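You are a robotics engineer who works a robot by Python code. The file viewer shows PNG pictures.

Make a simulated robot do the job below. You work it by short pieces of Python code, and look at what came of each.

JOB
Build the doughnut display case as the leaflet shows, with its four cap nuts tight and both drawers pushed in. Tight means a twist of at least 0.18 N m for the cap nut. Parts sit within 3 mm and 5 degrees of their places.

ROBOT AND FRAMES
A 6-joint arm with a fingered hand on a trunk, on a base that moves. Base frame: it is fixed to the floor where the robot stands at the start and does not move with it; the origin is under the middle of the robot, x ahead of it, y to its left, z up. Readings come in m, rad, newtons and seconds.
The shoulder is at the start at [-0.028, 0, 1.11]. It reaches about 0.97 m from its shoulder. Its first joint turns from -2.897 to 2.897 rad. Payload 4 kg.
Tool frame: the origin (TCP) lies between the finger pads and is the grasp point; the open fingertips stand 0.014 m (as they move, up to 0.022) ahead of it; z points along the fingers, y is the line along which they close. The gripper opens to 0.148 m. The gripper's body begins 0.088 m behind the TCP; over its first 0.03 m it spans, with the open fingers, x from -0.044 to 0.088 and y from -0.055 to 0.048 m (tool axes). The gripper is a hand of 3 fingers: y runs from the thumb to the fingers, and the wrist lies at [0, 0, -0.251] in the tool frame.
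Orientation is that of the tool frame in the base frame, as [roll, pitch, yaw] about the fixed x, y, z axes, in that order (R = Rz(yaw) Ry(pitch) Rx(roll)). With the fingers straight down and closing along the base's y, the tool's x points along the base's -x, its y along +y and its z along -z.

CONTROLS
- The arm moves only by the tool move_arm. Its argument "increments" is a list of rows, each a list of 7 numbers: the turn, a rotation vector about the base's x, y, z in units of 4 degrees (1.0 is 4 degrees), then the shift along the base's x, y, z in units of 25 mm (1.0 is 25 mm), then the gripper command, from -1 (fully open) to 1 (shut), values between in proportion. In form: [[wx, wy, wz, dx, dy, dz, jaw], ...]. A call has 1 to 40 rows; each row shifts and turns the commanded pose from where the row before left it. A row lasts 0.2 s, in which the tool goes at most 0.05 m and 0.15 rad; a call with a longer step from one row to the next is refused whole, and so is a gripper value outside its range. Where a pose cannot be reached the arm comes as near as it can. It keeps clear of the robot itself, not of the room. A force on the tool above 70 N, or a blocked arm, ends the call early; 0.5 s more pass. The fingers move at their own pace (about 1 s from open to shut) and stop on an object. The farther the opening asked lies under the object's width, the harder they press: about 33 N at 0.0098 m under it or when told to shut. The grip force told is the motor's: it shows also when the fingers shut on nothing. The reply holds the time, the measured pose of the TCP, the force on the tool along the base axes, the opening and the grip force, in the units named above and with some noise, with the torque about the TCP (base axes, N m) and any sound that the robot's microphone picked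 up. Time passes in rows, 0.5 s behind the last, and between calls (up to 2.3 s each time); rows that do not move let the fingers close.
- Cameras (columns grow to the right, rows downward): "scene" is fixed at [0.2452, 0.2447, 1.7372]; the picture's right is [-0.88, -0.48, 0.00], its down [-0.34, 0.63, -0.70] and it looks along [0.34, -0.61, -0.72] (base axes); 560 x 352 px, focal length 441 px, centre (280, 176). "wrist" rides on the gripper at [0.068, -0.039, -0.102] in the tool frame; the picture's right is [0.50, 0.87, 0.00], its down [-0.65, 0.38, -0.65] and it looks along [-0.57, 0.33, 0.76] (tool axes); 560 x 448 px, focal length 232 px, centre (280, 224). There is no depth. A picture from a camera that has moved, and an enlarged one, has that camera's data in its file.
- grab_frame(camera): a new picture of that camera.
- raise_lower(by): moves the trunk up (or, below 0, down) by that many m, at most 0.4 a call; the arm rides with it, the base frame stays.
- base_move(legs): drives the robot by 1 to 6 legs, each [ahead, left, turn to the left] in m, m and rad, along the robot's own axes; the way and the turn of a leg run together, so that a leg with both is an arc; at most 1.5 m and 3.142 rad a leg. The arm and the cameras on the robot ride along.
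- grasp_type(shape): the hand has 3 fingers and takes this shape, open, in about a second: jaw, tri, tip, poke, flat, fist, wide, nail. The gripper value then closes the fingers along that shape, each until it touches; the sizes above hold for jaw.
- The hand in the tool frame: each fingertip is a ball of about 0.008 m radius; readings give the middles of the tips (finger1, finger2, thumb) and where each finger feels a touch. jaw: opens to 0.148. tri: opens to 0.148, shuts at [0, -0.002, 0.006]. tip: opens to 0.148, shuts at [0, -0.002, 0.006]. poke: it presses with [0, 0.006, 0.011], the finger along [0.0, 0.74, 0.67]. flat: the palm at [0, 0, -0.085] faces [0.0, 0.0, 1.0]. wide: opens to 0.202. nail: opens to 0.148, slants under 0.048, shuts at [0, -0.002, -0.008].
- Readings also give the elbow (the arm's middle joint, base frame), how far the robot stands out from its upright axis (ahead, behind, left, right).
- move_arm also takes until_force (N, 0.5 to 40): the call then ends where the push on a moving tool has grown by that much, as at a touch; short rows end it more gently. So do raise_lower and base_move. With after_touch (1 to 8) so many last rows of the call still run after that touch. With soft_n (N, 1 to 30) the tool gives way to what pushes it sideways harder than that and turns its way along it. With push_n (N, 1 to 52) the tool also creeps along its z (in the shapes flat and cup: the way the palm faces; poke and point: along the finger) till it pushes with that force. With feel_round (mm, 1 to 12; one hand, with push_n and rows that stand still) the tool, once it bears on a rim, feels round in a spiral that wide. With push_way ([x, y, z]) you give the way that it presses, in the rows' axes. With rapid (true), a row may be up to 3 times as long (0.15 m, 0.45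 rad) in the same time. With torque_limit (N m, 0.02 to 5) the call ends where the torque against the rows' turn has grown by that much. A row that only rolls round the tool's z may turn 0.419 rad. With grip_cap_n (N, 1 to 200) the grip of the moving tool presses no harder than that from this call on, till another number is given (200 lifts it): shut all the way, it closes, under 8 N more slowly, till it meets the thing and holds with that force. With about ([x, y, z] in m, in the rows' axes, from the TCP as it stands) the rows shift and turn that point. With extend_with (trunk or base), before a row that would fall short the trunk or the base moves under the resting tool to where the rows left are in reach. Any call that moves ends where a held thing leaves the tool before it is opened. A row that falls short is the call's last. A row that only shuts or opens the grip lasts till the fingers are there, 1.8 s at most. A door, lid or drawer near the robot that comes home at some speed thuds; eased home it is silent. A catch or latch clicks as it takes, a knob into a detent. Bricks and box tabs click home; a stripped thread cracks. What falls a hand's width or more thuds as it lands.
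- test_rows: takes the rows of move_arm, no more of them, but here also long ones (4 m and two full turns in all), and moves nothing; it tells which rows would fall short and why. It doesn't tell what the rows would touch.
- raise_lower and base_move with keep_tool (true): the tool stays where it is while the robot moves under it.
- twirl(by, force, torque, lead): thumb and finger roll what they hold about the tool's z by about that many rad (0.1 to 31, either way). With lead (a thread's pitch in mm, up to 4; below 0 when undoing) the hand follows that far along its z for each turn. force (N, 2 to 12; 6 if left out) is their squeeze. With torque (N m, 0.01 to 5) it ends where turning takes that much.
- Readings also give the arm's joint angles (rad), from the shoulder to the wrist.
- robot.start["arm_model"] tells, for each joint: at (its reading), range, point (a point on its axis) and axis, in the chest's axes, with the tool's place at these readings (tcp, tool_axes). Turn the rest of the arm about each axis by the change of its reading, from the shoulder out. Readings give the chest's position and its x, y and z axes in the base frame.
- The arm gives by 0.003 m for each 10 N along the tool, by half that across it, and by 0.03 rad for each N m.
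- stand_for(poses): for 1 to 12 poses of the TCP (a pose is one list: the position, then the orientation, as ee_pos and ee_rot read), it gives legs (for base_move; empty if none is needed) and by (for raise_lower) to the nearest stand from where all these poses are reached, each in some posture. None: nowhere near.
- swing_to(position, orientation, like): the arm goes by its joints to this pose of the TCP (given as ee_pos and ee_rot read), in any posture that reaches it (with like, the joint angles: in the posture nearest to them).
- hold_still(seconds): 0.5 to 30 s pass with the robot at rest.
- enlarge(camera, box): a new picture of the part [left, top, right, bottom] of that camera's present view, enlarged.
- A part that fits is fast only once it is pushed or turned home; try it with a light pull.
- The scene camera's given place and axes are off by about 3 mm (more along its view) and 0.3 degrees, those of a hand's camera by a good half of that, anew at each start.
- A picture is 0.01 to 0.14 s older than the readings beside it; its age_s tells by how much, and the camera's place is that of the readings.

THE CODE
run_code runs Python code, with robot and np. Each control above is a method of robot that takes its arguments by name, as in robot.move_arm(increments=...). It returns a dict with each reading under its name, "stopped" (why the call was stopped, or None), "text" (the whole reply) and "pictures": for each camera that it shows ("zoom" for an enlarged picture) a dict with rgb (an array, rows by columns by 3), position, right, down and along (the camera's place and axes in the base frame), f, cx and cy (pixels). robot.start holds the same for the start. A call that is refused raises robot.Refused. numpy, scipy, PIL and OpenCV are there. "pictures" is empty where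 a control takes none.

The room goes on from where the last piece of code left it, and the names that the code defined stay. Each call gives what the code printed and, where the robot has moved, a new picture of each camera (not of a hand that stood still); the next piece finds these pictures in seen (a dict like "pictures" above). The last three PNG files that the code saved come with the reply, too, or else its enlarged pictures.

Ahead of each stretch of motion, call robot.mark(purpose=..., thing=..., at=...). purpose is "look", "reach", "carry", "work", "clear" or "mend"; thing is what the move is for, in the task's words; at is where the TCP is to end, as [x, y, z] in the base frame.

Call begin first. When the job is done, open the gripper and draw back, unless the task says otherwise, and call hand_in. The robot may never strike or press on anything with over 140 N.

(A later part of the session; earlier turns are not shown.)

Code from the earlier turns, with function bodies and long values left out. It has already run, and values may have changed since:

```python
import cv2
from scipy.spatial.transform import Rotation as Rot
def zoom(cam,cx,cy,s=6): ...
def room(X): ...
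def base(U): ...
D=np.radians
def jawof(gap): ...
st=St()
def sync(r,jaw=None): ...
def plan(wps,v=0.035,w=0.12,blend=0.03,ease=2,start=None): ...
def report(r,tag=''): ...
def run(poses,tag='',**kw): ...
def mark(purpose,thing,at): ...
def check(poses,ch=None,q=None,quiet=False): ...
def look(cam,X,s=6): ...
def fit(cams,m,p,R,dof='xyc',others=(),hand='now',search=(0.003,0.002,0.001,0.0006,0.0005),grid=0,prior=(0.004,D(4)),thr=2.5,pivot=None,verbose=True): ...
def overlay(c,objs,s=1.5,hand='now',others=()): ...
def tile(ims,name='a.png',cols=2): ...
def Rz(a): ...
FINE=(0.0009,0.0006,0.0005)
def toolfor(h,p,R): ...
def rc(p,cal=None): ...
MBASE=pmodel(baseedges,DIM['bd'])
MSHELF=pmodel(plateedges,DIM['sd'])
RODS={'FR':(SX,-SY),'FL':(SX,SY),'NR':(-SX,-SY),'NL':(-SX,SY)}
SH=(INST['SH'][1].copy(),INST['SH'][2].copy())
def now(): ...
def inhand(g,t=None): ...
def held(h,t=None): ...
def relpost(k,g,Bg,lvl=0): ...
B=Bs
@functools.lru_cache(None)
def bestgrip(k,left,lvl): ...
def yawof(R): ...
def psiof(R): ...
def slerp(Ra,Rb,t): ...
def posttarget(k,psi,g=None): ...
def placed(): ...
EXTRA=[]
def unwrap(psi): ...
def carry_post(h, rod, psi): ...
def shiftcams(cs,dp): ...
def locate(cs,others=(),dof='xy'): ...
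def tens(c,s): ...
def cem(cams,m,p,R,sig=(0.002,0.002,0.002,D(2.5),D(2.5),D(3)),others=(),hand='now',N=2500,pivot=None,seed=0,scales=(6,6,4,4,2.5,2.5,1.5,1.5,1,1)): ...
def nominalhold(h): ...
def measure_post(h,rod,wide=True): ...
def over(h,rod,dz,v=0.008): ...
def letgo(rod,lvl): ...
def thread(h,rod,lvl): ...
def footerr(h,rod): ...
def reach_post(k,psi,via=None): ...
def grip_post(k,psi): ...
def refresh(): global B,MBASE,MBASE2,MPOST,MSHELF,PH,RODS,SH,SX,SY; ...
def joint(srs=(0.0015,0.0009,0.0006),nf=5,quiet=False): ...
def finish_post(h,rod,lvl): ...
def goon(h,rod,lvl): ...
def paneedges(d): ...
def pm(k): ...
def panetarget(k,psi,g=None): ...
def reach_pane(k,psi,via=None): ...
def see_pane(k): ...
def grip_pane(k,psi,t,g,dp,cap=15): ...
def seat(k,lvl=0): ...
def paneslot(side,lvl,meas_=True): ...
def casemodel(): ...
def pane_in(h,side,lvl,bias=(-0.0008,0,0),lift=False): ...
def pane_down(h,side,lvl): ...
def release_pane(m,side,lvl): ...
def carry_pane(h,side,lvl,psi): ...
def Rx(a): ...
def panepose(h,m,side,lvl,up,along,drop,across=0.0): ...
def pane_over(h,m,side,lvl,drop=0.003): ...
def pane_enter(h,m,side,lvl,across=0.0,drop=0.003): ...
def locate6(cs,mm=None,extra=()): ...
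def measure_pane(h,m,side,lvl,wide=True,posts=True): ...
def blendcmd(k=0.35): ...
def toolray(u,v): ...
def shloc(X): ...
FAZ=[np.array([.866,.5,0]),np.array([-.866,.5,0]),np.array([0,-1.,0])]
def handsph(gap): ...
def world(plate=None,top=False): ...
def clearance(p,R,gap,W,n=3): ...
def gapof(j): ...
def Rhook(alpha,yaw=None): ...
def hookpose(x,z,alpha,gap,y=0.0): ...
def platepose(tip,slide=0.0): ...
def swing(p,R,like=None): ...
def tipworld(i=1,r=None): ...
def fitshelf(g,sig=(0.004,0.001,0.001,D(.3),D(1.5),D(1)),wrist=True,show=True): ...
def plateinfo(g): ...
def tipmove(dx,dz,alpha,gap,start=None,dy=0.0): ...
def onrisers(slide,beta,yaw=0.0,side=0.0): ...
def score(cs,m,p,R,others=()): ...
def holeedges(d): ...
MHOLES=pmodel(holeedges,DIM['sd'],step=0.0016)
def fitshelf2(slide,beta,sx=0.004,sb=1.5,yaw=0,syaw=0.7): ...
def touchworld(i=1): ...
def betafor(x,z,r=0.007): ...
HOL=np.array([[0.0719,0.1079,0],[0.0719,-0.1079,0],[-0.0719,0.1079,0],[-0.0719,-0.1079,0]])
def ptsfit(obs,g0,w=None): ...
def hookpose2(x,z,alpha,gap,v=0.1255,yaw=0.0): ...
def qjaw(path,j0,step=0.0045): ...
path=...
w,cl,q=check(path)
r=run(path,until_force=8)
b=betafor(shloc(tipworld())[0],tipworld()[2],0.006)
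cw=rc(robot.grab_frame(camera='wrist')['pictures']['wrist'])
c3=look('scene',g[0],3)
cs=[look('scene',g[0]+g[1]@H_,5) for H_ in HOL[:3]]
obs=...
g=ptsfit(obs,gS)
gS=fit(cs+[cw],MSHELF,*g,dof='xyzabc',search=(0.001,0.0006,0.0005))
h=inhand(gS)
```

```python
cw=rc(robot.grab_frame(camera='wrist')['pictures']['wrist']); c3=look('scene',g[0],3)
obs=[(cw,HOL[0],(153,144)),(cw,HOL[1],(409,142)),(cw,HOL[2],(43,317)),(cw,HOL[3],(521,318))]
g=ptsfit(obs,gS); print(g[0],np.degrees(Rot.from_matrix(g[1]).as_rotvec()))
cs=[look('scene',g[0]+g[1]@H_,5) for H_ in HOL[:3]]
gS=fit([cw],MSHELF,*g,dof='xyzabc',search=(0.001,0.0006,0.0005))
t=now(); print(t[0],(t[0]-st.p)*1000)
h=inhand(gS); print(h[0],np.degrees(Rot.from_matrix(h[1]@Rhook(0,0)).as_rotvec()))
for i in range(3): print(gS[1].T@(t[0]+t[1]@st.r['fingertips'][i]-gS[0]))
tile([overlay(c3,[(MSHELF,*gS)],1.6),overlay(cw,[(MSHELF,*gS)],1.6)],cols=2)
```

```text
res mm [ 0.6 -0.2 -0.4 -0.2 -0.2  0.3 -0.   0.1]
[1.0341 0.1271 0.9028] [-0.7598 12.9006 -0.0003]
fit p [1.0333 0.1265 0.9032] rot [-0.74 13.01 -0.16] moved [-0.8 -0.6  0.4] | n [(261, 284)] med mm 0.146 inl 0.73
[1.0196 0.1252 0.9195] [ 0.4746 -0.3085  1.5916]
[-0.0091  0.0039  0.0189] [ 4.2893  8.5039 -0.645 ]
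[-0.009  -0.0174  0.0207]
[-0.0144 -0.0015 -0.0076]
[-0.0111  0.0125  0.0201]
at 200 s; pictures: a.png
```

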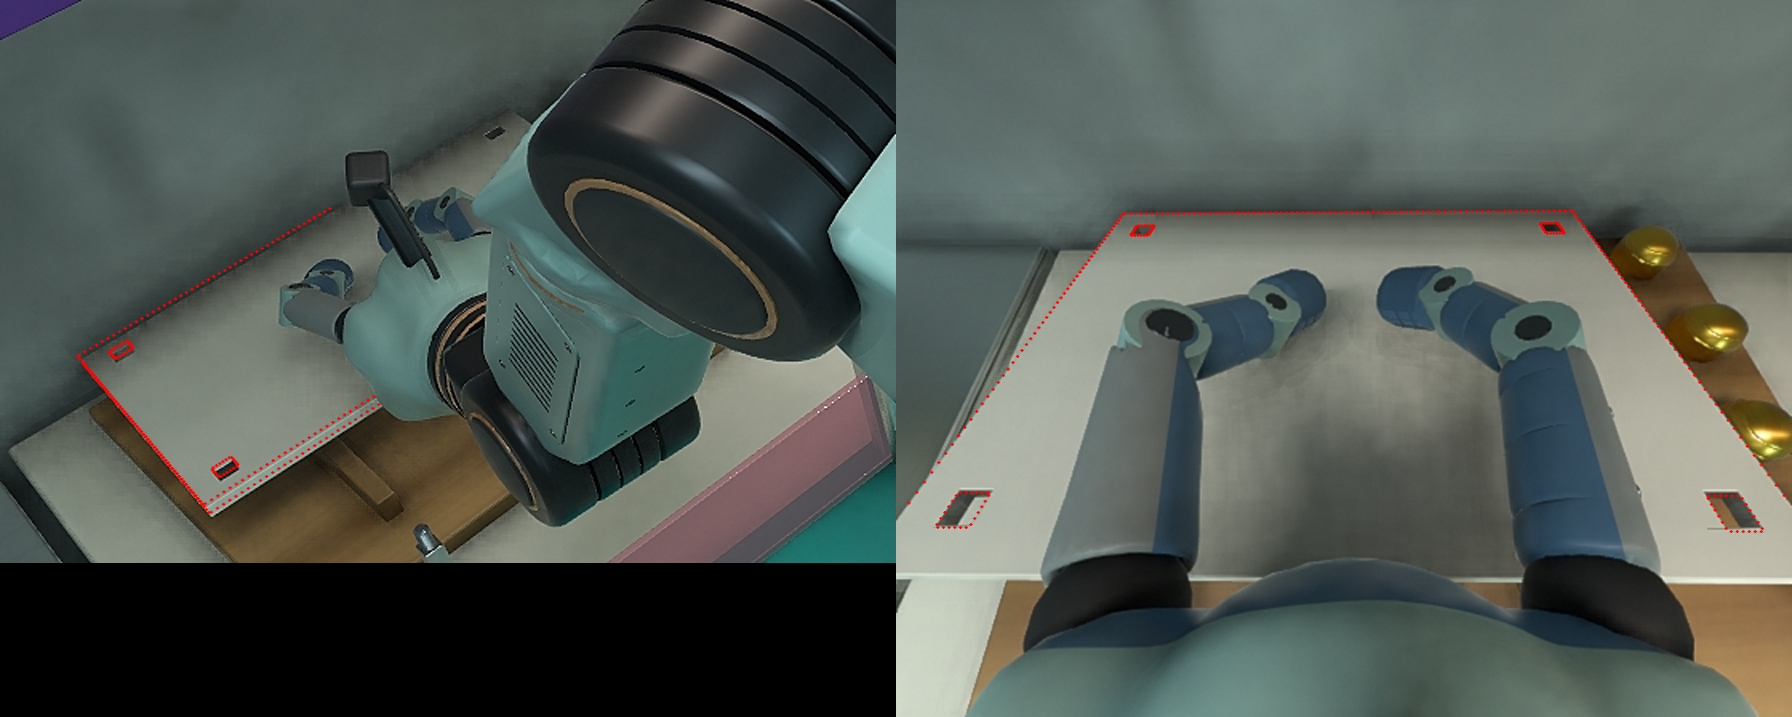

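```python
r=run([(st.p,st.R,1.0)]*2,grip_cap_n=200)
print(r['fingertips'])
cw=rc(robot.grab_frame(camera='wrist')['pictures']['wrist'])
t=now(); 
def platefit(cams,g,sig=(0.002,0.002,0.002,D(1),D(2),D(1)),others=(),seeds=3):
    best=None
    for seed in range(seeds):
        g1=cem(cams,MHOLES,*g,sig=sig,scales=(14,10,8,6,4,4,2.5,2.5,1.5,1.5,1),seed=seed,N=2000,others=others)
        g1=fit(cams,MSHELF,*g1,dof='xyzabc',search=FINE,verbose=False,others=others); sc_=score(cams,MHOLES,*g1,others)+score(cams,MSHELF,*g1,others)
        if best is None or sc_>best[0]: best=(sc_,g1)
    print('   score',round(best[0],2)); return best[1]
Rl=t[1]@Rhook(0,0).T
g=(t[0]+Rl@[0.018,0.001,0.001],Rl)
tile([overlay(cw,[(MSHELF,*g)],2)],cols=1)
```

```text
t 202.2 stop None | pos [1.0202 0.1252 0.9195] err mm [ 1.  -0.3  1.6] rot err deg [ 0.03 -0.    0.44] | F [-0.3  0.2  0.5] T [-0.04  0.01 -0.01] | gap 0.0024 grip 26.7
     mean force: [-0.16, 0.08, -1.54] / touch: [-, [-0.0076, 0.0054, 0.0041], -] / joints allow a turn about the tool's z of: [0.873, -5.061]
[[0.0043, 0.0055, 0.0048], [-0.0132, 0.0078, 0.0048], [0.0007, -0.0021, 0.0039]]
at 202 s; pictures: scene, wrist, a.png
```

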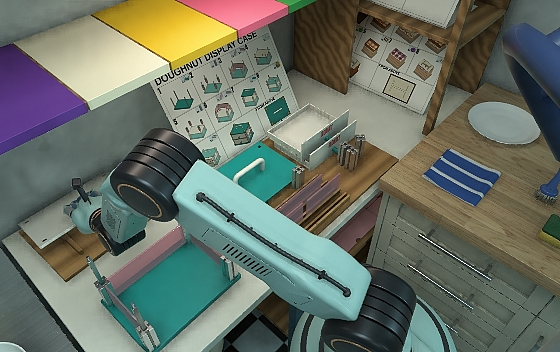

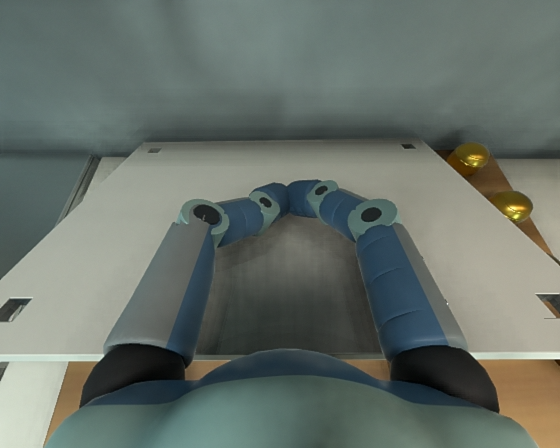

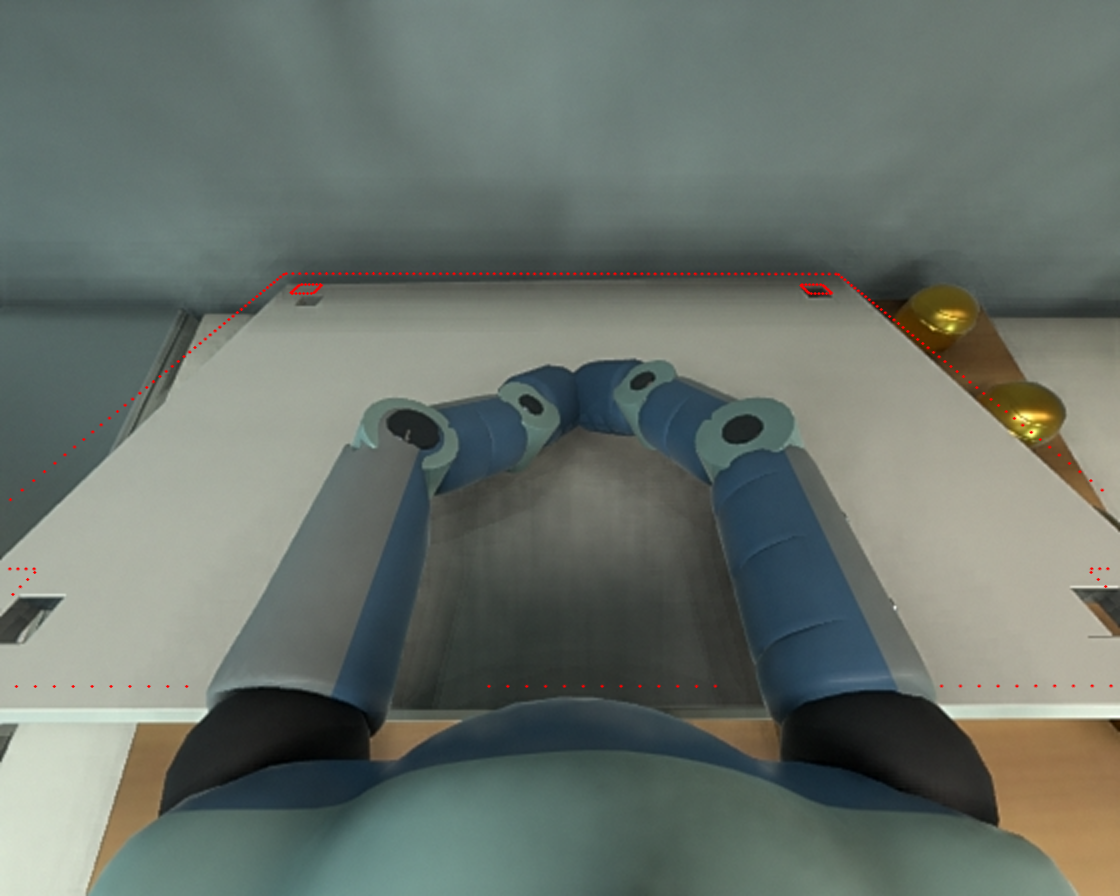

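```python
r=robot.hold_still(seconds=0.5); st.r=r; report(r); print(r['fingertips'])
cw=rc(robot.grab_frame(camera='wrist')['pictures']['wrist']); t=now()
obs=[(cw,HOL[0],(154.5,150.5)),(cw,HOL[1],(408,146.5)),(cw,HOL[2]+[0.0048,-0.0048,0],(33,297.5)),(cw,HOL[3]+[0.0048,0.0048,0],(535,294))]
g=ptsfit(obs,g); g=fit([cw],MSHELF,*g,dof='xyzabc',search=(0.001,0.0006,0.0005))
for i in range(3): print(g[1].T@(t[0]+t[1]@r['fingertips'][i]-g[0]))
h=inhand(g,t); print(Rhook(0,0)@h[0],np.degrees(Rot.from_matrix(Rhook(0,0)@h[1]).as_rotvec()))
z=rc(zoom('wrist',280,200,5)); c3=look('scene',t[0],6)
tile([overlay(cw,[(MSHELF,*g)],1.5),cv2.resize(z['rgb'],None,fx=1.5,fy=1.5),overlay(c3,[(MSHELF,*g)],1.5)],cols=2)
```

```text
t 202.7 stop None | pos [1.0206 0.1252 0.9191] err mm [ 1.5 -0.3  1.2] rot err deg [-0.05  0.02  0.35] | F [ 0.9 -1.  -0.5] T [-0.05 -0.06  0.01] | gap 0.0023 grip 26.2
     mean force: [0.16, -0.01, 0.12] / touch: [-, [-0.0093, 0.0056, 0.0042], -]
[[0.0043, 0.0055, 0.0048], [-0.0134, 0.0079, 0.0032], [0.0007, -0.0021, 0.0039]]
   res mm [ 0.4 -0.1 -0.2 -0.1 -0.1  0.2 -0.  -0. ]
fit p [1.034  0.1277 0.9077] rot [-1.15 20.5   0.05] moved [-0.5  0.   0.4] | n [(238, 252)] med mm 0.127 inl 0.76
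[-0.0116 -0.0085  0.0052]
[-0.0138 -0.0014 -0.0112]
[-0.0125 -0.0001  0.006 ]
[ 0.0166  0.0014 -0.0039] [-1.0422 -1.9668 -0.3903]
at 203 s; pictures: scene, wrist, a.png
```

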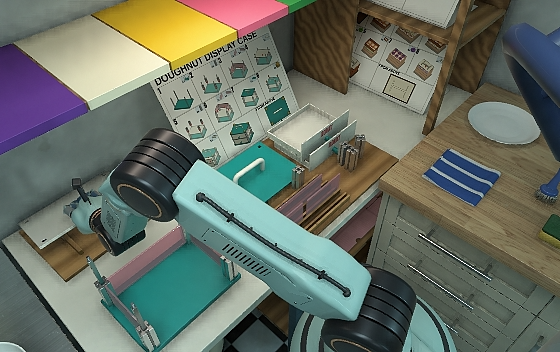

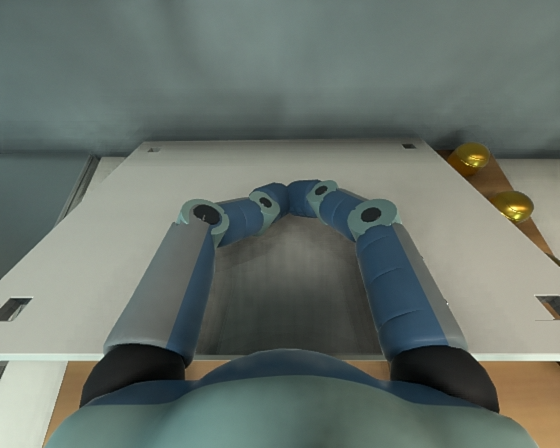

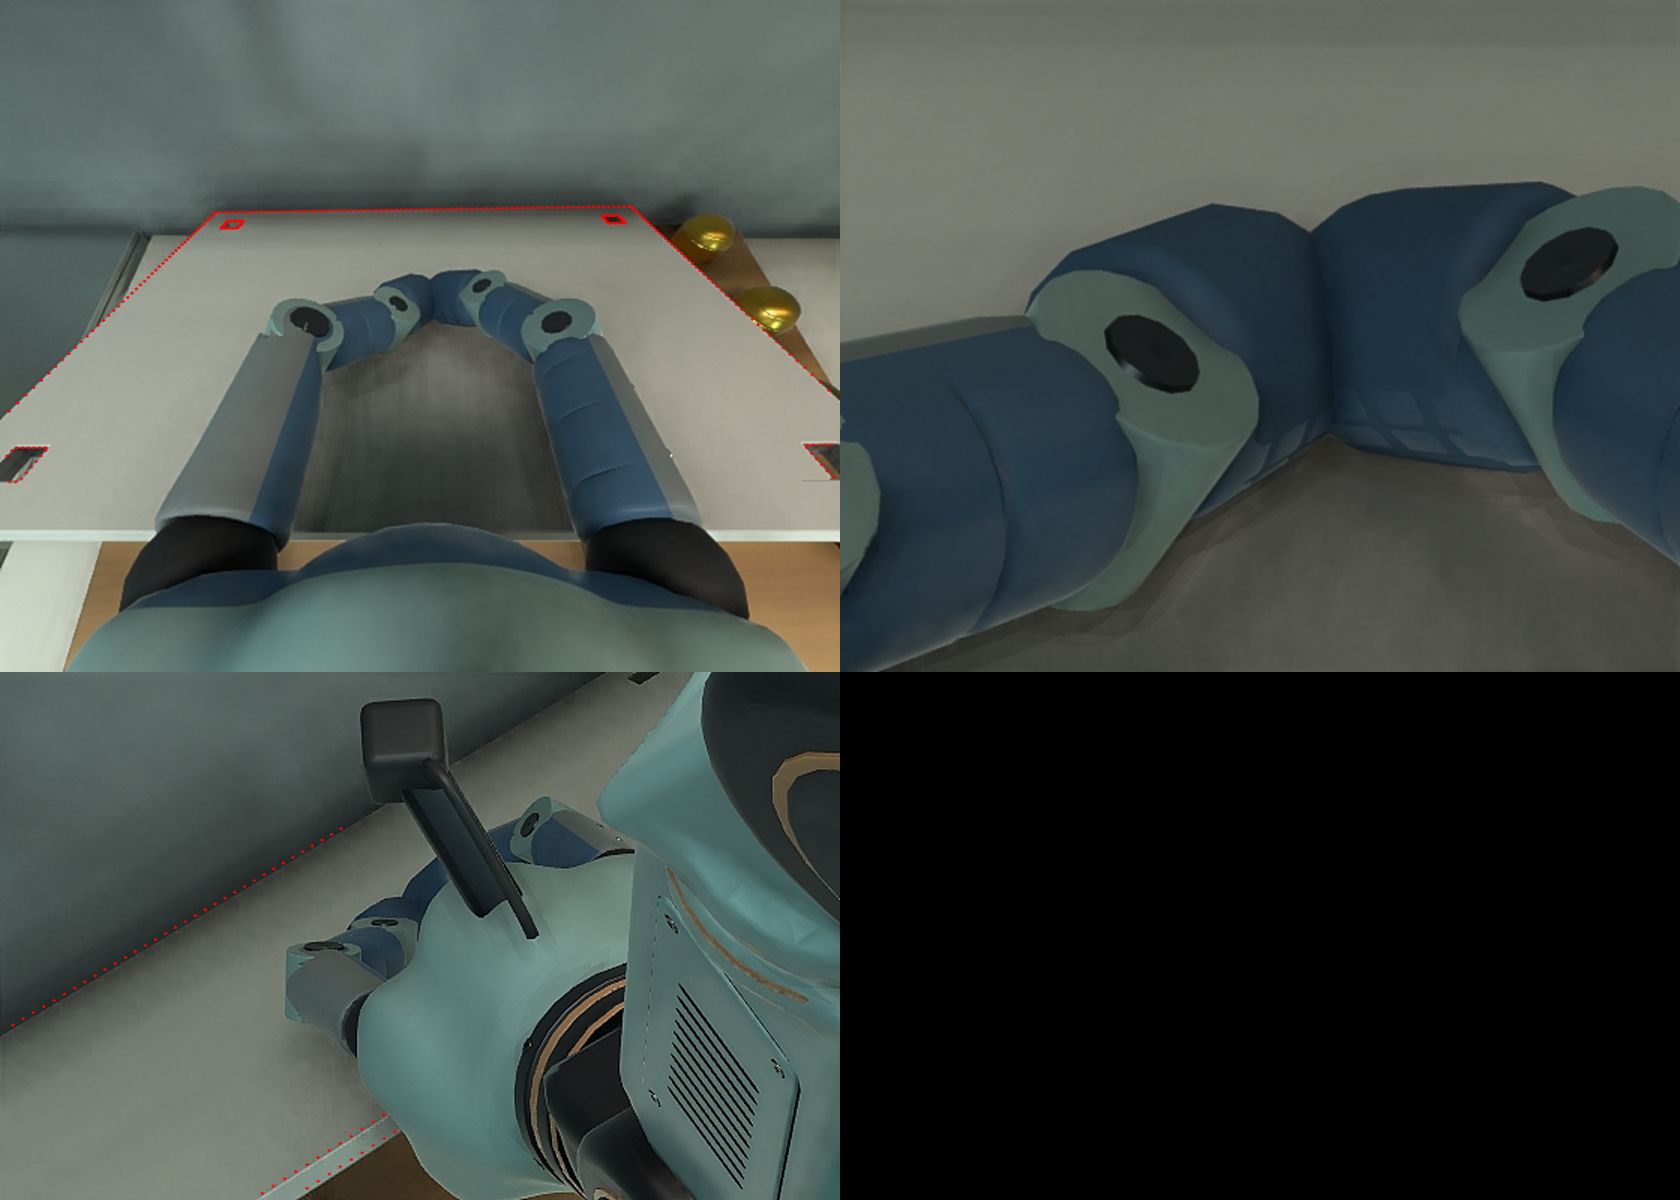

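```python
mark('mend','shelf plate',st.p)
r=run([(st.p,st.R,jawof(0.009))]); print(r['fingertips'])
```

```text
t 203.4 stop None | pos [1.0205 0.1251 0.919 ] err mm [ 1.4 -0.4  1.1] rot err deg [-0.04  0.11  0.2 ] | F [-0.8  0.4 -2.8] T [ 0.   -0.01  0.  ] | gap 0.0084 grip 0.1
     mean force: [0.19, -0.07, -2.19] / touch: [-, [-0.0114, 0.0066, 0.0046], -] / joints allow a turn about the tool's z of: [0.873, -5.061]
[[0.0089, 0.007, 0.0064], [-0.0174, 0.0112, 0.0059], [0.0009, -0.0062, 0.0053]]
at 203 s; pictures: scene, wrist
```

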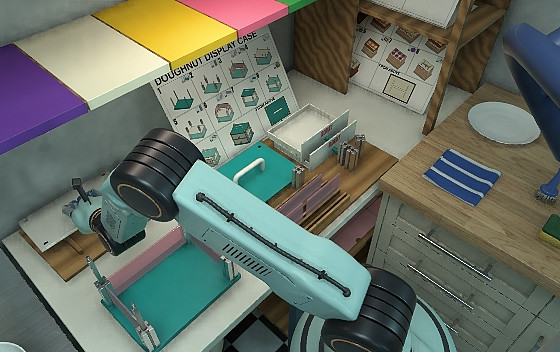

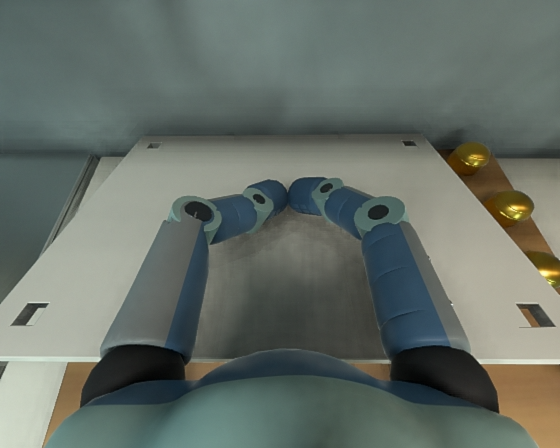

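```python
gshut=g; hshut=h
r=robot.hold_still(seconds=1.0); st.r=r; report(r); print(r['fingertips'])
cw=rc(robot.grab_frame(camera='wrist')['pictures']['wrist']); t=now()
obs=[(cw,HOL[0],(153.5,146)),(cw,HOL[1],(409,143)),(cw,HOL[2],(30,314)),(cw,HOL[3],(537,315))]
g=ptsfit(obs,g); g=fit([cw],MSHELF,*g,dof='xyzabc',search=(0.001,0.0006,0.0005))
for i in range(3): print(g[1].T@(t[0]+t[1]@r['fingertips'][i]-g[0]))
h=inhand(g,t); print(Rhook(0,0)@h[0],np.degrees(Rot.from_matrix(Rhook(0,0)@h[1]).as_rotvec()))
print('touch in plate frame',g[1].T@(t[0]+t[1]@np.array(r['touch'][1])-g[0]))
z=rc(zoom('wrist',280,200,5))
tile([overlay(cw,[(MSHELF,*g)],1.5),cv2.resize(z['rgb'],None,fx=1.5,fy=1.5)],cols=2)
```

```text
t 204.4 stop None | pos [1.0206 0.1252 0.919 ] err mm [ 1.5 -0.3  1.1] rot err deg [-0.    0.05  0.3 ] | F [-0.  -0.3 -2. ] T [-0.02 -0.01  0.  ] | gap 0.0084 grip 0.1
     mean force: [0.34, -0.03, -2.28] / touch: [-, [-0.0104, 0.0059, 0.0045], -]
[[0.0089, 0.007, 0.0064], [-0.0149, 0.0097, 0.0055], [0.0009, -0.0062, 0.0053]]
   res mm [ 0.5 -0.1  0.1 -0.1 -0.3  0.3 -0.2 -0.2]
fit p [1.0355 0.1279 0.9035] rot [-0.57 15.97  0.34] moved [ 1.  -0.3 -0.5] | n [(106, 280)] med mm 0.351 inl 0.47
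[-0.0117 -0.0121  0.0126]
[-0.0151 -0.0023 -0.009 ]
[-0.0128  0.0033  0.0126]
[ 0.0195  0.0015 -0.0071] [-0.6178 -6.55   -0.0038]
touch in plate frame [-0.0154 -0.0013 -0.0031]
at 205 s; pictures: scene, wrist, a.png
```

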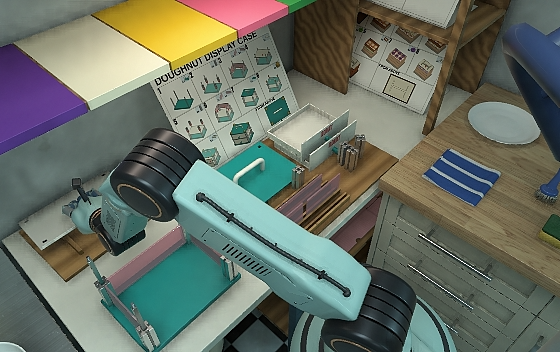

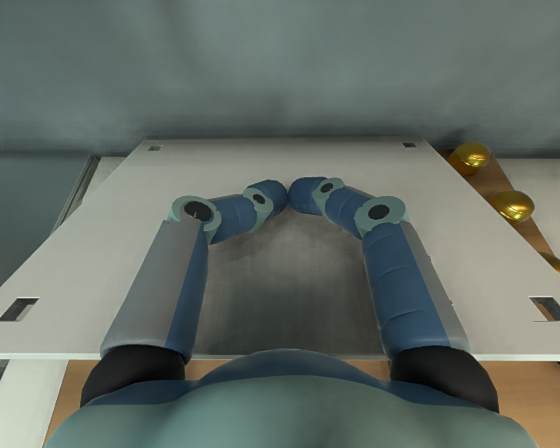

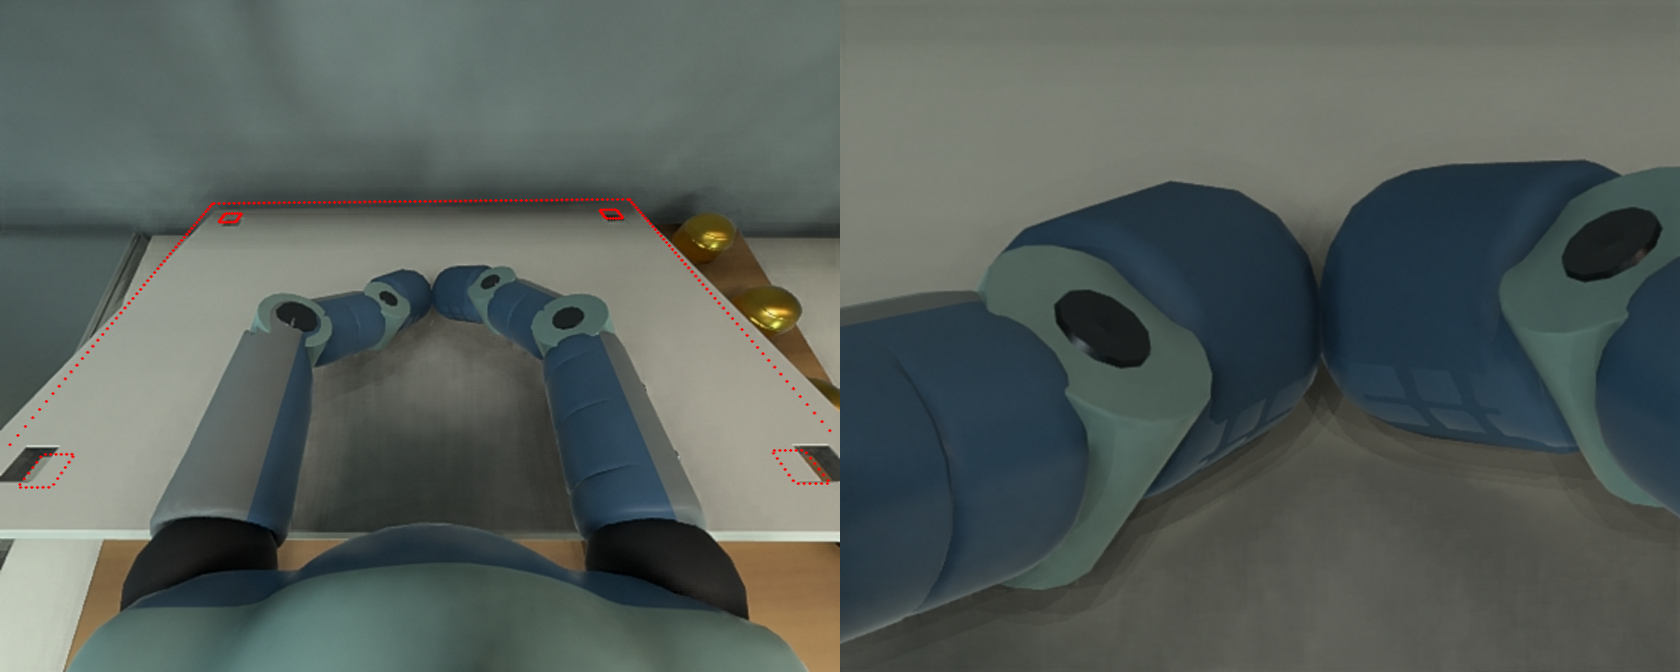

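```python
mark('reach','shelf plate',st.p)
r=run([(st.p,st.R,1.0)]*2); print(r['fingertips'])
cw=rc(robot.grab_frame(camera='wrist')['pictures']['wrist']); t=now()
g=platefit([cw],held(hshut,t),sig=(0.0015,0.001,0.002,D(1),D(2),D(0.6)))
for i in range(3): print(g[1].T@(t[0]+t[1]@r['fingertips'][i]-g[0]))
h=inhand(g,t); print(Rhook(0,0)@h[0],np.degrees(Rot.from_matrix(Rhook(0,0)@h[1]).as_rotvec()))
z=rc(zoom('wrist',280,200,5))
tile([overlay(cw,[(MSHELF,*g)],1.5),cv2.resize(z['rgb'],None,fx=1.5,fy=1.5)],cols=2)
```

```text
t 205.4 stop None | pos [1.0226 0.1246 0.9191] err mm [ 3.5 -0.9  1.2] rot err deg [-0.05  0.02  0.18] | F [ 0.3 -0.5  0.5] T [-0.05 -0.03 -0.01] | gap 0.0041 grip 26.2
     mean force: [0.13, -0.1, -1.34] / touch: [-, [-0.0094, 0.0046, 0.0033], -] / joints allow a turn about the tool's z of: [0.873, -5.061]
[[0.0044, 0.0063, 0.0052], [-0.0134, 0.0075, 0.0029], [0.0, -0.0027, 0.004]]
   score 1.93
[-0.0109 -0.0087  0.005 ]
[-0.0138 -0.0006 -0.0108]
[-0.0121  0.0012  0.0059]
[ 0.0163  0.001  -0.0041] [-0.9111 -1.8603 -0.2501]
at 205 s; pictures: scene, wrist, a.png
```

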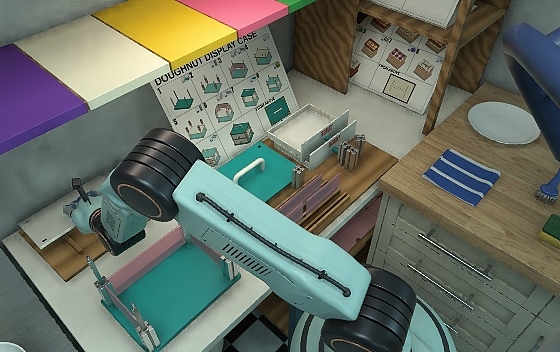

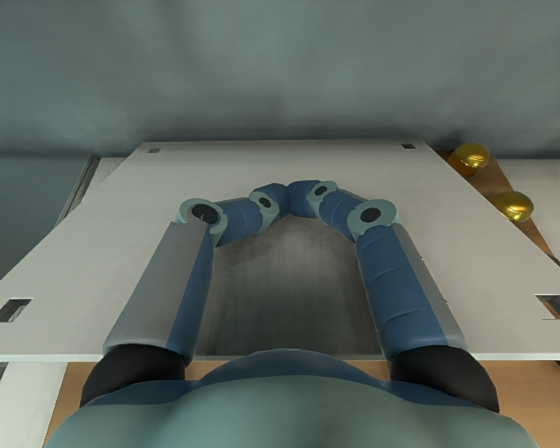

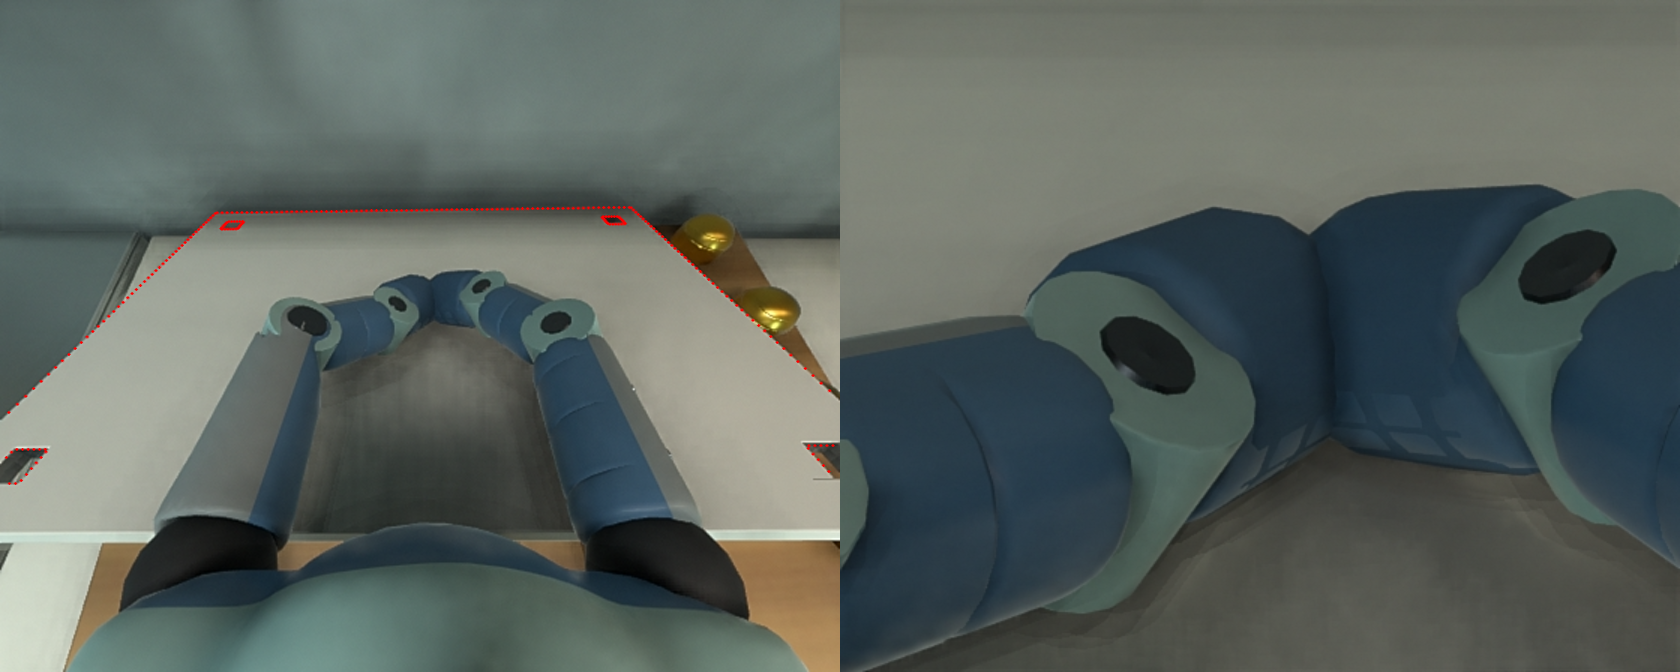

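```python
hS=h
Rf=Rhook(0,D(1.22)); pf=np.array([0.959,0.095,1.068])
wps=[(st.p+[-0.003,0,0.022],None,None),(np.array([0.995,0.113,1.01]),Rhook(14,D(0.5)),None),(pf,Rf,None)]
path=plan(wps,v=0.018,w=0.05,blend=[0.01,0.03],ease=3)
for p,R,j in path[::2]+path[-1:]:
    g=held(hS,(p,R)); cr=np.array([g[0]+g[1]@[x,y,-0.0056] for x in (-0.0892,0.0892) for y in (-0.125,0.125)])
    print(clearance(p,R,0.004,world(),2),round(cr[:,0].max(),4),round(cr[:,2].min(),4))
w,cl,q=check(path); assert w<0.001 and cl>0.01
mark('carry','shelf plate',[0.679,0.095,0.954])
r=run(path); print(r['fingertips'])
cw=rc(robot.grab_frame(camera='wrist')['pictures']['wrist']); t=now()
g=platefit([cw],held(hS,t),sig=(0.0015,0.001,0.002,D(1),D(2.5),D(0.6)))
h=inhand(g,t); print(Rhook(0,0)@h[0],np.degrees(Rot.from_matrix(Rhook(0,0)@h[1]).as_rotvec()))
tile([overlay(cw,[(MSHELF,*g)],1.5),overlay(look('scene',g[0],3),[(MSHELF,*g)],1.5)],cols=2)
```

```text
[(17.3, 'board', 'f1.0'), (24.0, 'x2', 'wrist')] 1.1138 0.8733
[(25.0, 'rodFL', 'wrist'), (37.5, 'board', 'f1.0')] 1.1107 0.8947
[(31.5, 'rodFL', 'wrist'), (56.8, 'x2', 'wrist')] 1.1045 0.9327
[(41.5, 'rodFL', 'wrist'), (68.7, 'rodFR', 'wrist')] 1.0972 0.9699
[(52.7, 'rodFL', 'wrist'), (65.4, 'rodFR', 'wrist')] 1.0875 1.0035
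[(63.1, 'rodFR', 'wrist'), (64.7, 'rodFL', 'wrist')] 1.0759 1.0353
[(59.3, 'rodFR', 'block'), (70.8, 'rodFL', 'block')] 1.0683 1.0515
[(58.6, 'rodFR', 'block'), (71.9, 'rodFL', 'block')] 1.0667 1.0534
rows 14 ik err 0.0 wall shelf clear 0.1 q end [ 1.22  0.63  0.    2.08  0.28 -1.17  2.13] margin [1.64 1.2  0.   0.48 2.48 0.83 0.88]
 t 208.7 stop None | pos [0.9599 0.0952 1.0689] err mm [0.9 0.2 0.9] rot err deg [0.   0.26 0.36] | F [-0.3  0.6 -2.5] T [-0.    0.05 -0.02] | gap 0.0043 grip 33.1
     touch: [-, [-0.0083, 0.0049, 0.004], [-0.0075, -0.0122, -0.0149]] / joints allow a turn about the tool's z of: [0.873, -5.061]
[[0.0036, 0.0058, 0.0044], [-0.0128, 0.0061, 0.0037], [0.0, -0.0027, 0.004]]
   score 0.65
[ 0.0163 -0.004  -0.0074] [ 3.2723 -2.8616  1.15  ]
at 209 s; pictures: scene, wrist, a.png
```

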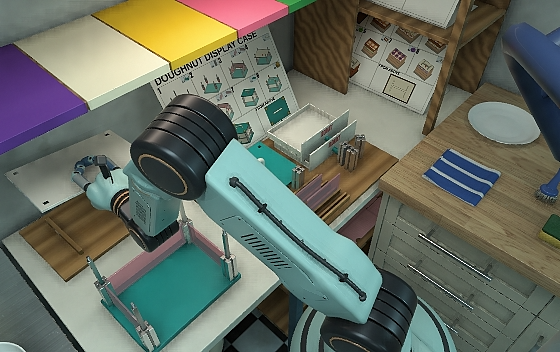

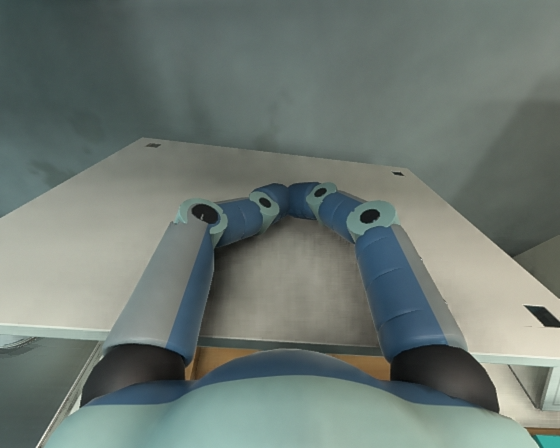

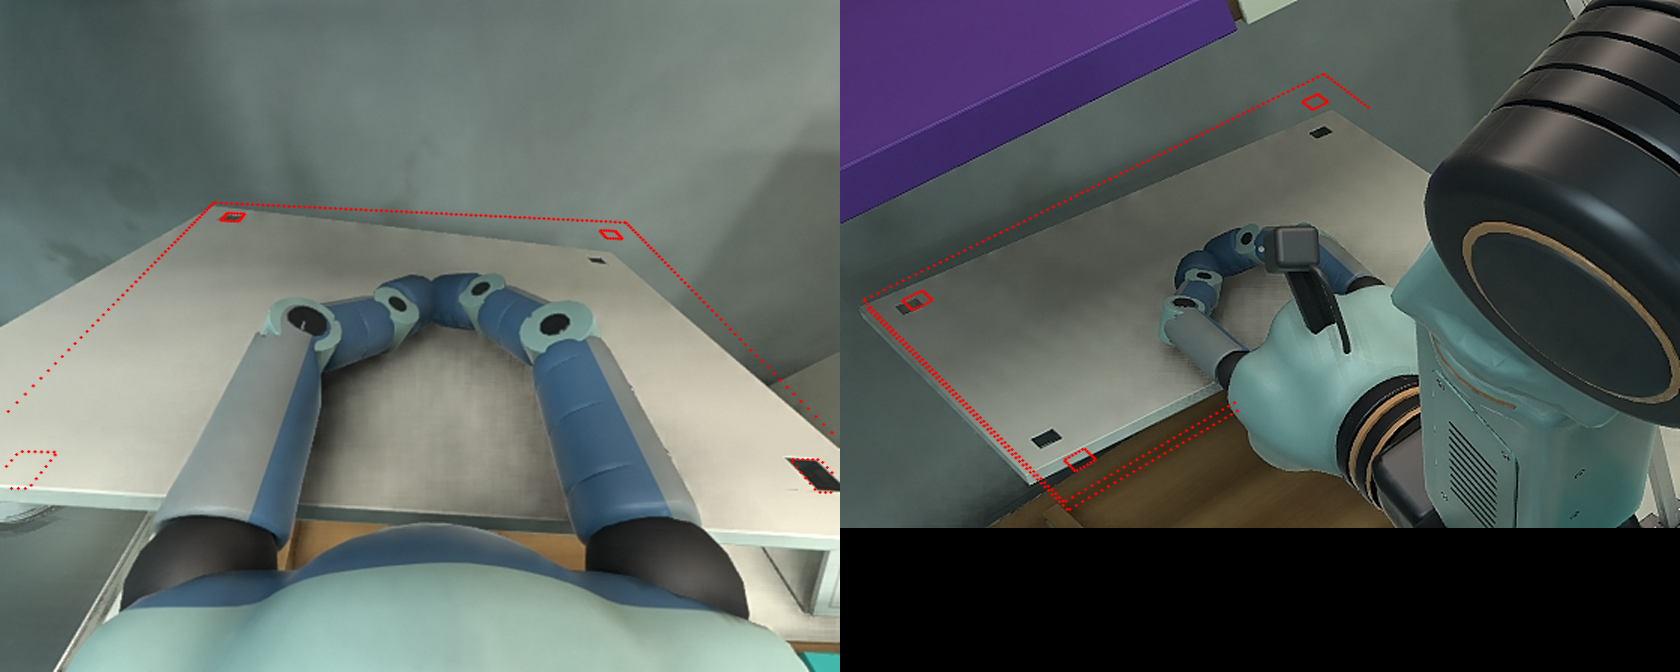

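```python
c3=look('scene',g[0],3); cw=rc(robot.grab_frame(camera='wrist')['pictures']['wrist']); t=now()
obs=[(cw,HOL[0],(153,145.5)),(cw,HOL[1],(398,173.5)),(cw,HOL[3],(542,315)),(c3,HOL[0],(70/1.5,307/1.5)),(c3,HOL[1],(480/1.5,132/1.5)),(c3,HOL[2],(206/1.5,438/1.5))]
g=ptsfit(obs,g); g=fit([cw],MSHELF,*g,dof='xyzabc',search=(0.001,0.0006,0.0005))
h=inhand(g,t); print(Rhook(0,0)@h[0],np.degrees(Rot.from_matrix(Rhook(0,0)@h[1]).as_rotvec()))
for i in range(3): print(g[1].T@(t[0]+t[1]@r['fingertips'][i]-g[0]))
print('thumb touch',g[1].T@(t[0]+t[1]@np.array(r['touch'][2])-g[0]))
print([np.round(g[0]+g[1]@[x,y,-0.0056],3) for x in (-0.0892,0.0892) for y in (-0.125,0.125)])
tile([overlay(cw,[(MSHELF,*g)],1.5),overlay(c3,[(MSHELF,*g)],1.5)],cols=2)
```

```text
res mm [ 0.7  1.  -0.9  0.3  0.5  0.9 -0.9 -0.8 -1.  -0.7  0.3 -0.4]
fit p [0.9763 0.0971 1.0627] rot [6.57 5.85 1.09] moved [-0.  0.  1.] | n [(264, 267)] med mm 0.125 inl 0.84
[ 0.0169  0.0017 -0.0053] [ 6.6693  5.4926 -0.4438]
[-0.0129 -0.008   0.0052]
[-0.0123 -0.0018 -0.0099]
[-0.0135  0.0013  0.0053]
thumb touch [-0.0321  0.0127  0.0003]
[array([ 0.889, -0.029,  1.052]), array([0.885, 0.22 , 1.081]), array([ 1.066, -0.024,  1.034]), array([1.063, 0.224, 1.063])]
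at 209 s; pictures: a.png
```

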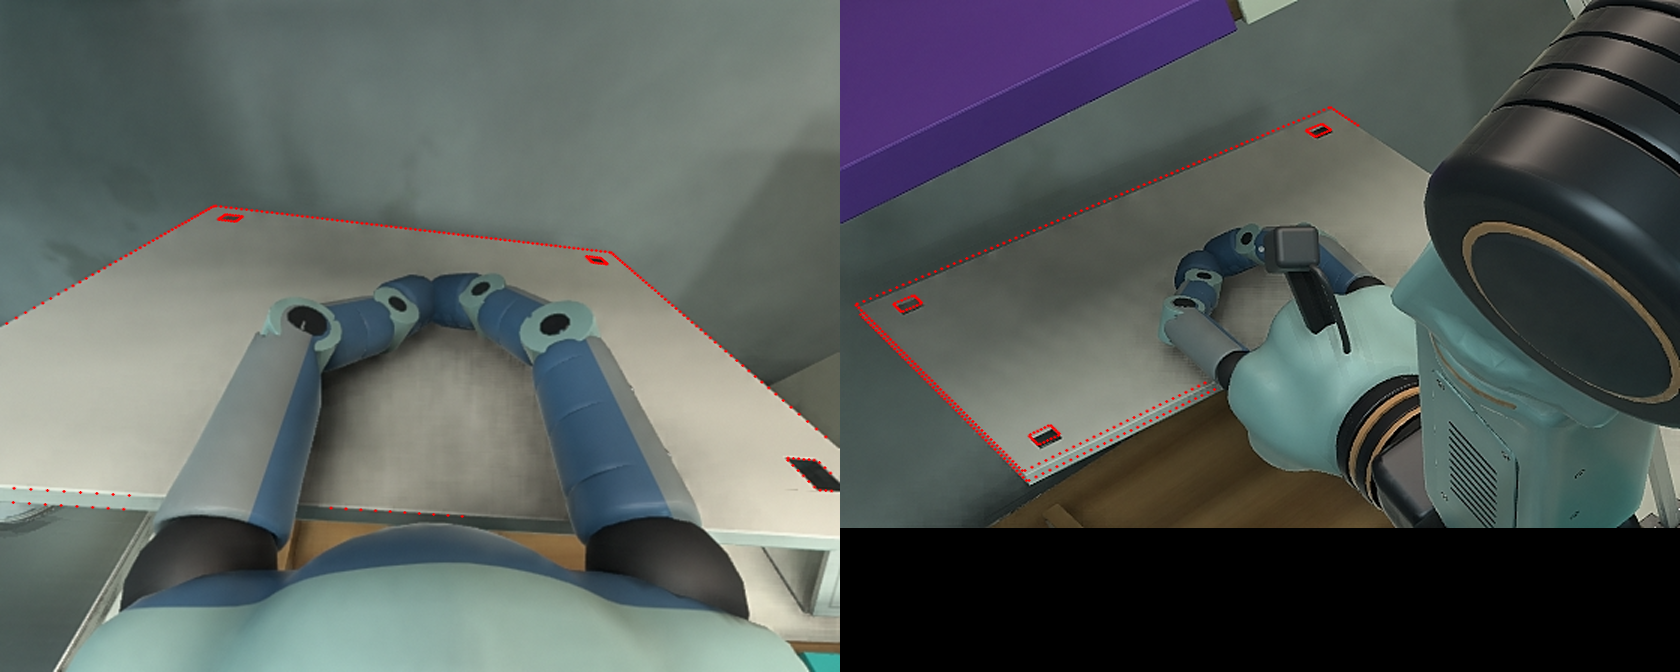

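```python
hS=h
tp,tR=toolfor(hS,np.array([B[0][0]+0.281,B[0][1],1.068]),B[1])
path=plan([(tp,tR,None)],v=0.01,w=0.04,ease=1); w,cl,q=check(path); assert w<0.001
for du in (0,-0.1,-0.2,-0.281): print(clearance(tp+[du,0,0],tR,0.004,world(),2))
r=run(path)
cw=rc(robot.grab_frame(camera='wrist')['pictures']['wrist']); t=now()
g=fit([cw],MSHELF,*held(hS,t),dof='xyzabc',search=(0.002,0.001,0.0006,0.0005))
h=inhand(g,t); print(Rhook(0,0)@h[0],np.degrees(Rot.from_matrix(Rhook(0,0)@h[1]).as_rotvec()))
low=min((g[0]+g[1]@[x,y,-0.0056])[2] for x in (-0.0892,0.0892) for y in (-0.125,0.125)); print('lowest corner',low); assert low>1.052
def steproom(du,dv,turn=0.0,**kw):
    hd=st.r['robot x, y, heading'][2]; d=base([du,dv,0]); c,s=np.cos(hd),np.sin(hd)
    r=robot.base_move(legs=[[float(d[0]*c+d[1]*s),float(-d[0]*s+d[1]*c),float(turn)]],**kw); sync(r); report(r); print('   robot',r['robot x, y, heading'],room([*r['robot x, y, heading'][:2],0]),r['joint angles']); return r
r=steproom(-0.281,0)
```

```text
rows 5 ik err 0.0 wall shelf clear 0.101 q end [ 1.23  0.69  0.    2.07  0.26 -1.31  2.03] margin [1.64 1.37 0.   0.49 2.58 0.7  0.89]
[(52.3, 'rodFR', 'block'), (65.8, 'x2', 'wrist')]
[(43.4, 'rodNR', 'wrist'), (52.8, 'rodFR', 'body')]
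[(55.4, 'rodNR', 'body'), (64.1, 'rodNL', 'body')]
[(63.6, 'rodNR', 'body'), (68.2, 'rodNL', 'body')]
 t 210.1 stop None | pos [0.958  0.0937 1.074 ] err mm [-0.9 -0.7  2.2] rot err deg [-0.06  0.34  0.19] | F [-0.7 -0.2 -2.4] T [-0.02  0.07 -0.01] | gap 0.0043 grip 33.3
     touch: [-, [-0.0079, 0.0047, 0.004], [-0.0083, -0.0115, -0.0146]] / joints allow a turn about the tool's z of: [0.873, -4.887]
fit p [0.9751 0.0955 1.0691] rot [0.21 0.28 1.77] moved [-0.   0.2 -0. ] | n [(267, 268)] med mm 0.122 inl 0.82
[ 0.0169  0.0018 -0.0053] [ 6.9127  5.4225 -0.0372]
lowest corner 1.0625871791022976
 t 213.4 stop None | pos [0.6799 0.0978 1.0749] err mm [0. 0. 0.] rot err deg [0. 0. 0.] | F [-0.2  0.3 -3.2] T [-0.01  0.03  0.02] | gap 0.0043 grip 32.6
     touch: [-, [-0.0088, 0.0052, 0.0042], [-0.0075, -0.0122, -0.0149]]
   robot [0.0163, -0.0012, 1.246] [0.0161 0.0031 0.    ] [1.23, 0.677, 0.0, 2.077, 0.255, -1.299, 2.028]
at 213 s; pictures: scene, wrist
```

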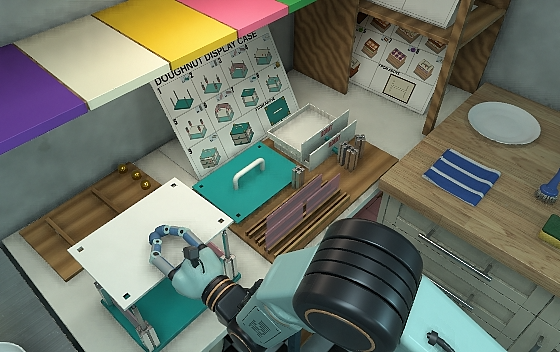

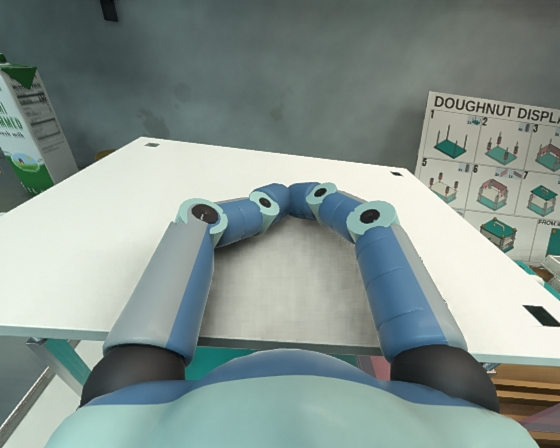

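```python
def measure_plate(h,m=MSHELF,base_too=False,show_=True):
    cw=rc(robot.grab_frame(camera='wrist')['pictures']['wrist']); t=now()
    gw=fit([cw],m,*held(h,t),dof='xyzabc',search=(0.002,0.001,0.0006,0.0005),verbose=False); h=inhand(gw,t)
    print('   in hand',Rhook(0,0)@h[0],np.round(np.degrees(Rot.from_matrix(Rhook(0,0)@h[1]).as_rotvec()),2))
    cs=[look('scene',gw[0]+gw[1]@(H_*[0.85,0.85,1]),5) for H_ in HOL]
    g0=cem(cs,MHOLES,*gw,sig=(0.002,0.002,0.0003,D(.1),D(.1),D(0.5)),N=1500)
    g=fit(cs,m,*g0,dof='xyzabc',search=FINE,prior=(0.002,D(0.5)))
    g2=fit(cs,m,*g0,dof='xyc',search=FINE)
    for nm,a in (('wrist',gw),('scene6',g),('scene3',g2)):
        print('  ',nm,'off mm',np.round((a[0]-[*B[0][:2],0])*1000,2),'rot',np.round(np.degrees(Rot.from_matrix(a[1]@B[1].T).as_rotvec()),2))
    return h,t,gw,g,g2,cs
hS,t,gw,g6,g3,cs=measure_plate(hS)
cb=[look('scene',B[0]+B[1]@[x,y,z],4.5) for x,y,z in ((*RODS['NL'],0.08),(*RODS['NR'],0.08),(-0.08,0,0))]
gb=fit(cb,casemodel(),*B,others=[(MSHELF,*g6)]+EXTRA,search=FINE); print(gb[0]-B[0],np.degrees(Rot.from_matrix(gb[1]@B[1].T).as_rotvec()))
tile([overlay(c,[(MSHELF,*g6),(MBASE,*B)],1.0) for c in cs]+[overlay(c,[(MSHELF,*g6),(casemodel(),*gb)],1.0) for c in cb[:2]],cols=3)
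```

```text
in hand [ 0.0169  0.002  -0.0052] [ 7.01  5.46 -0.09]
fit p [0.6949 0.1    1.0674] rot [0.27 0.38 2.01] moved [ 1.4 -0.6 -1.8] | n [(126, 127), (148, 148), (188, 189), (120, 120)] med mm 0.071 inl 0.99
fit p [0.6936 0.1002 1.0692] rot [0.32 0.34 2.02] moved [ 0.1 -0.3  0. ] | n [(126, 126), (148, 148), (187, 188), (117, 117)] med mm 0.19 inl 0.68
   wrist off mm [   1.16    3.85 1069.47] rot [0.29 0.31 0.83]
   scene6 off mm [  -0.3     3.89 1067.42] rot [0.27 0.38 0.79]
   scene3 off mm [  -1.6     4.15 1069.19] rot [0.32 0.34 0.8 ]
fit p [0.6952 0.0961 0.8743] rot [0.   0.   1.23] moved [ 0. -0.  0.] | n [(512, 525), (186, 186), (321, 330)] med mm 0.125 inl 0.84
[ 0. -0.  0.] [0.     0.     0.0072]
at 213 s; pictures: a.png
```

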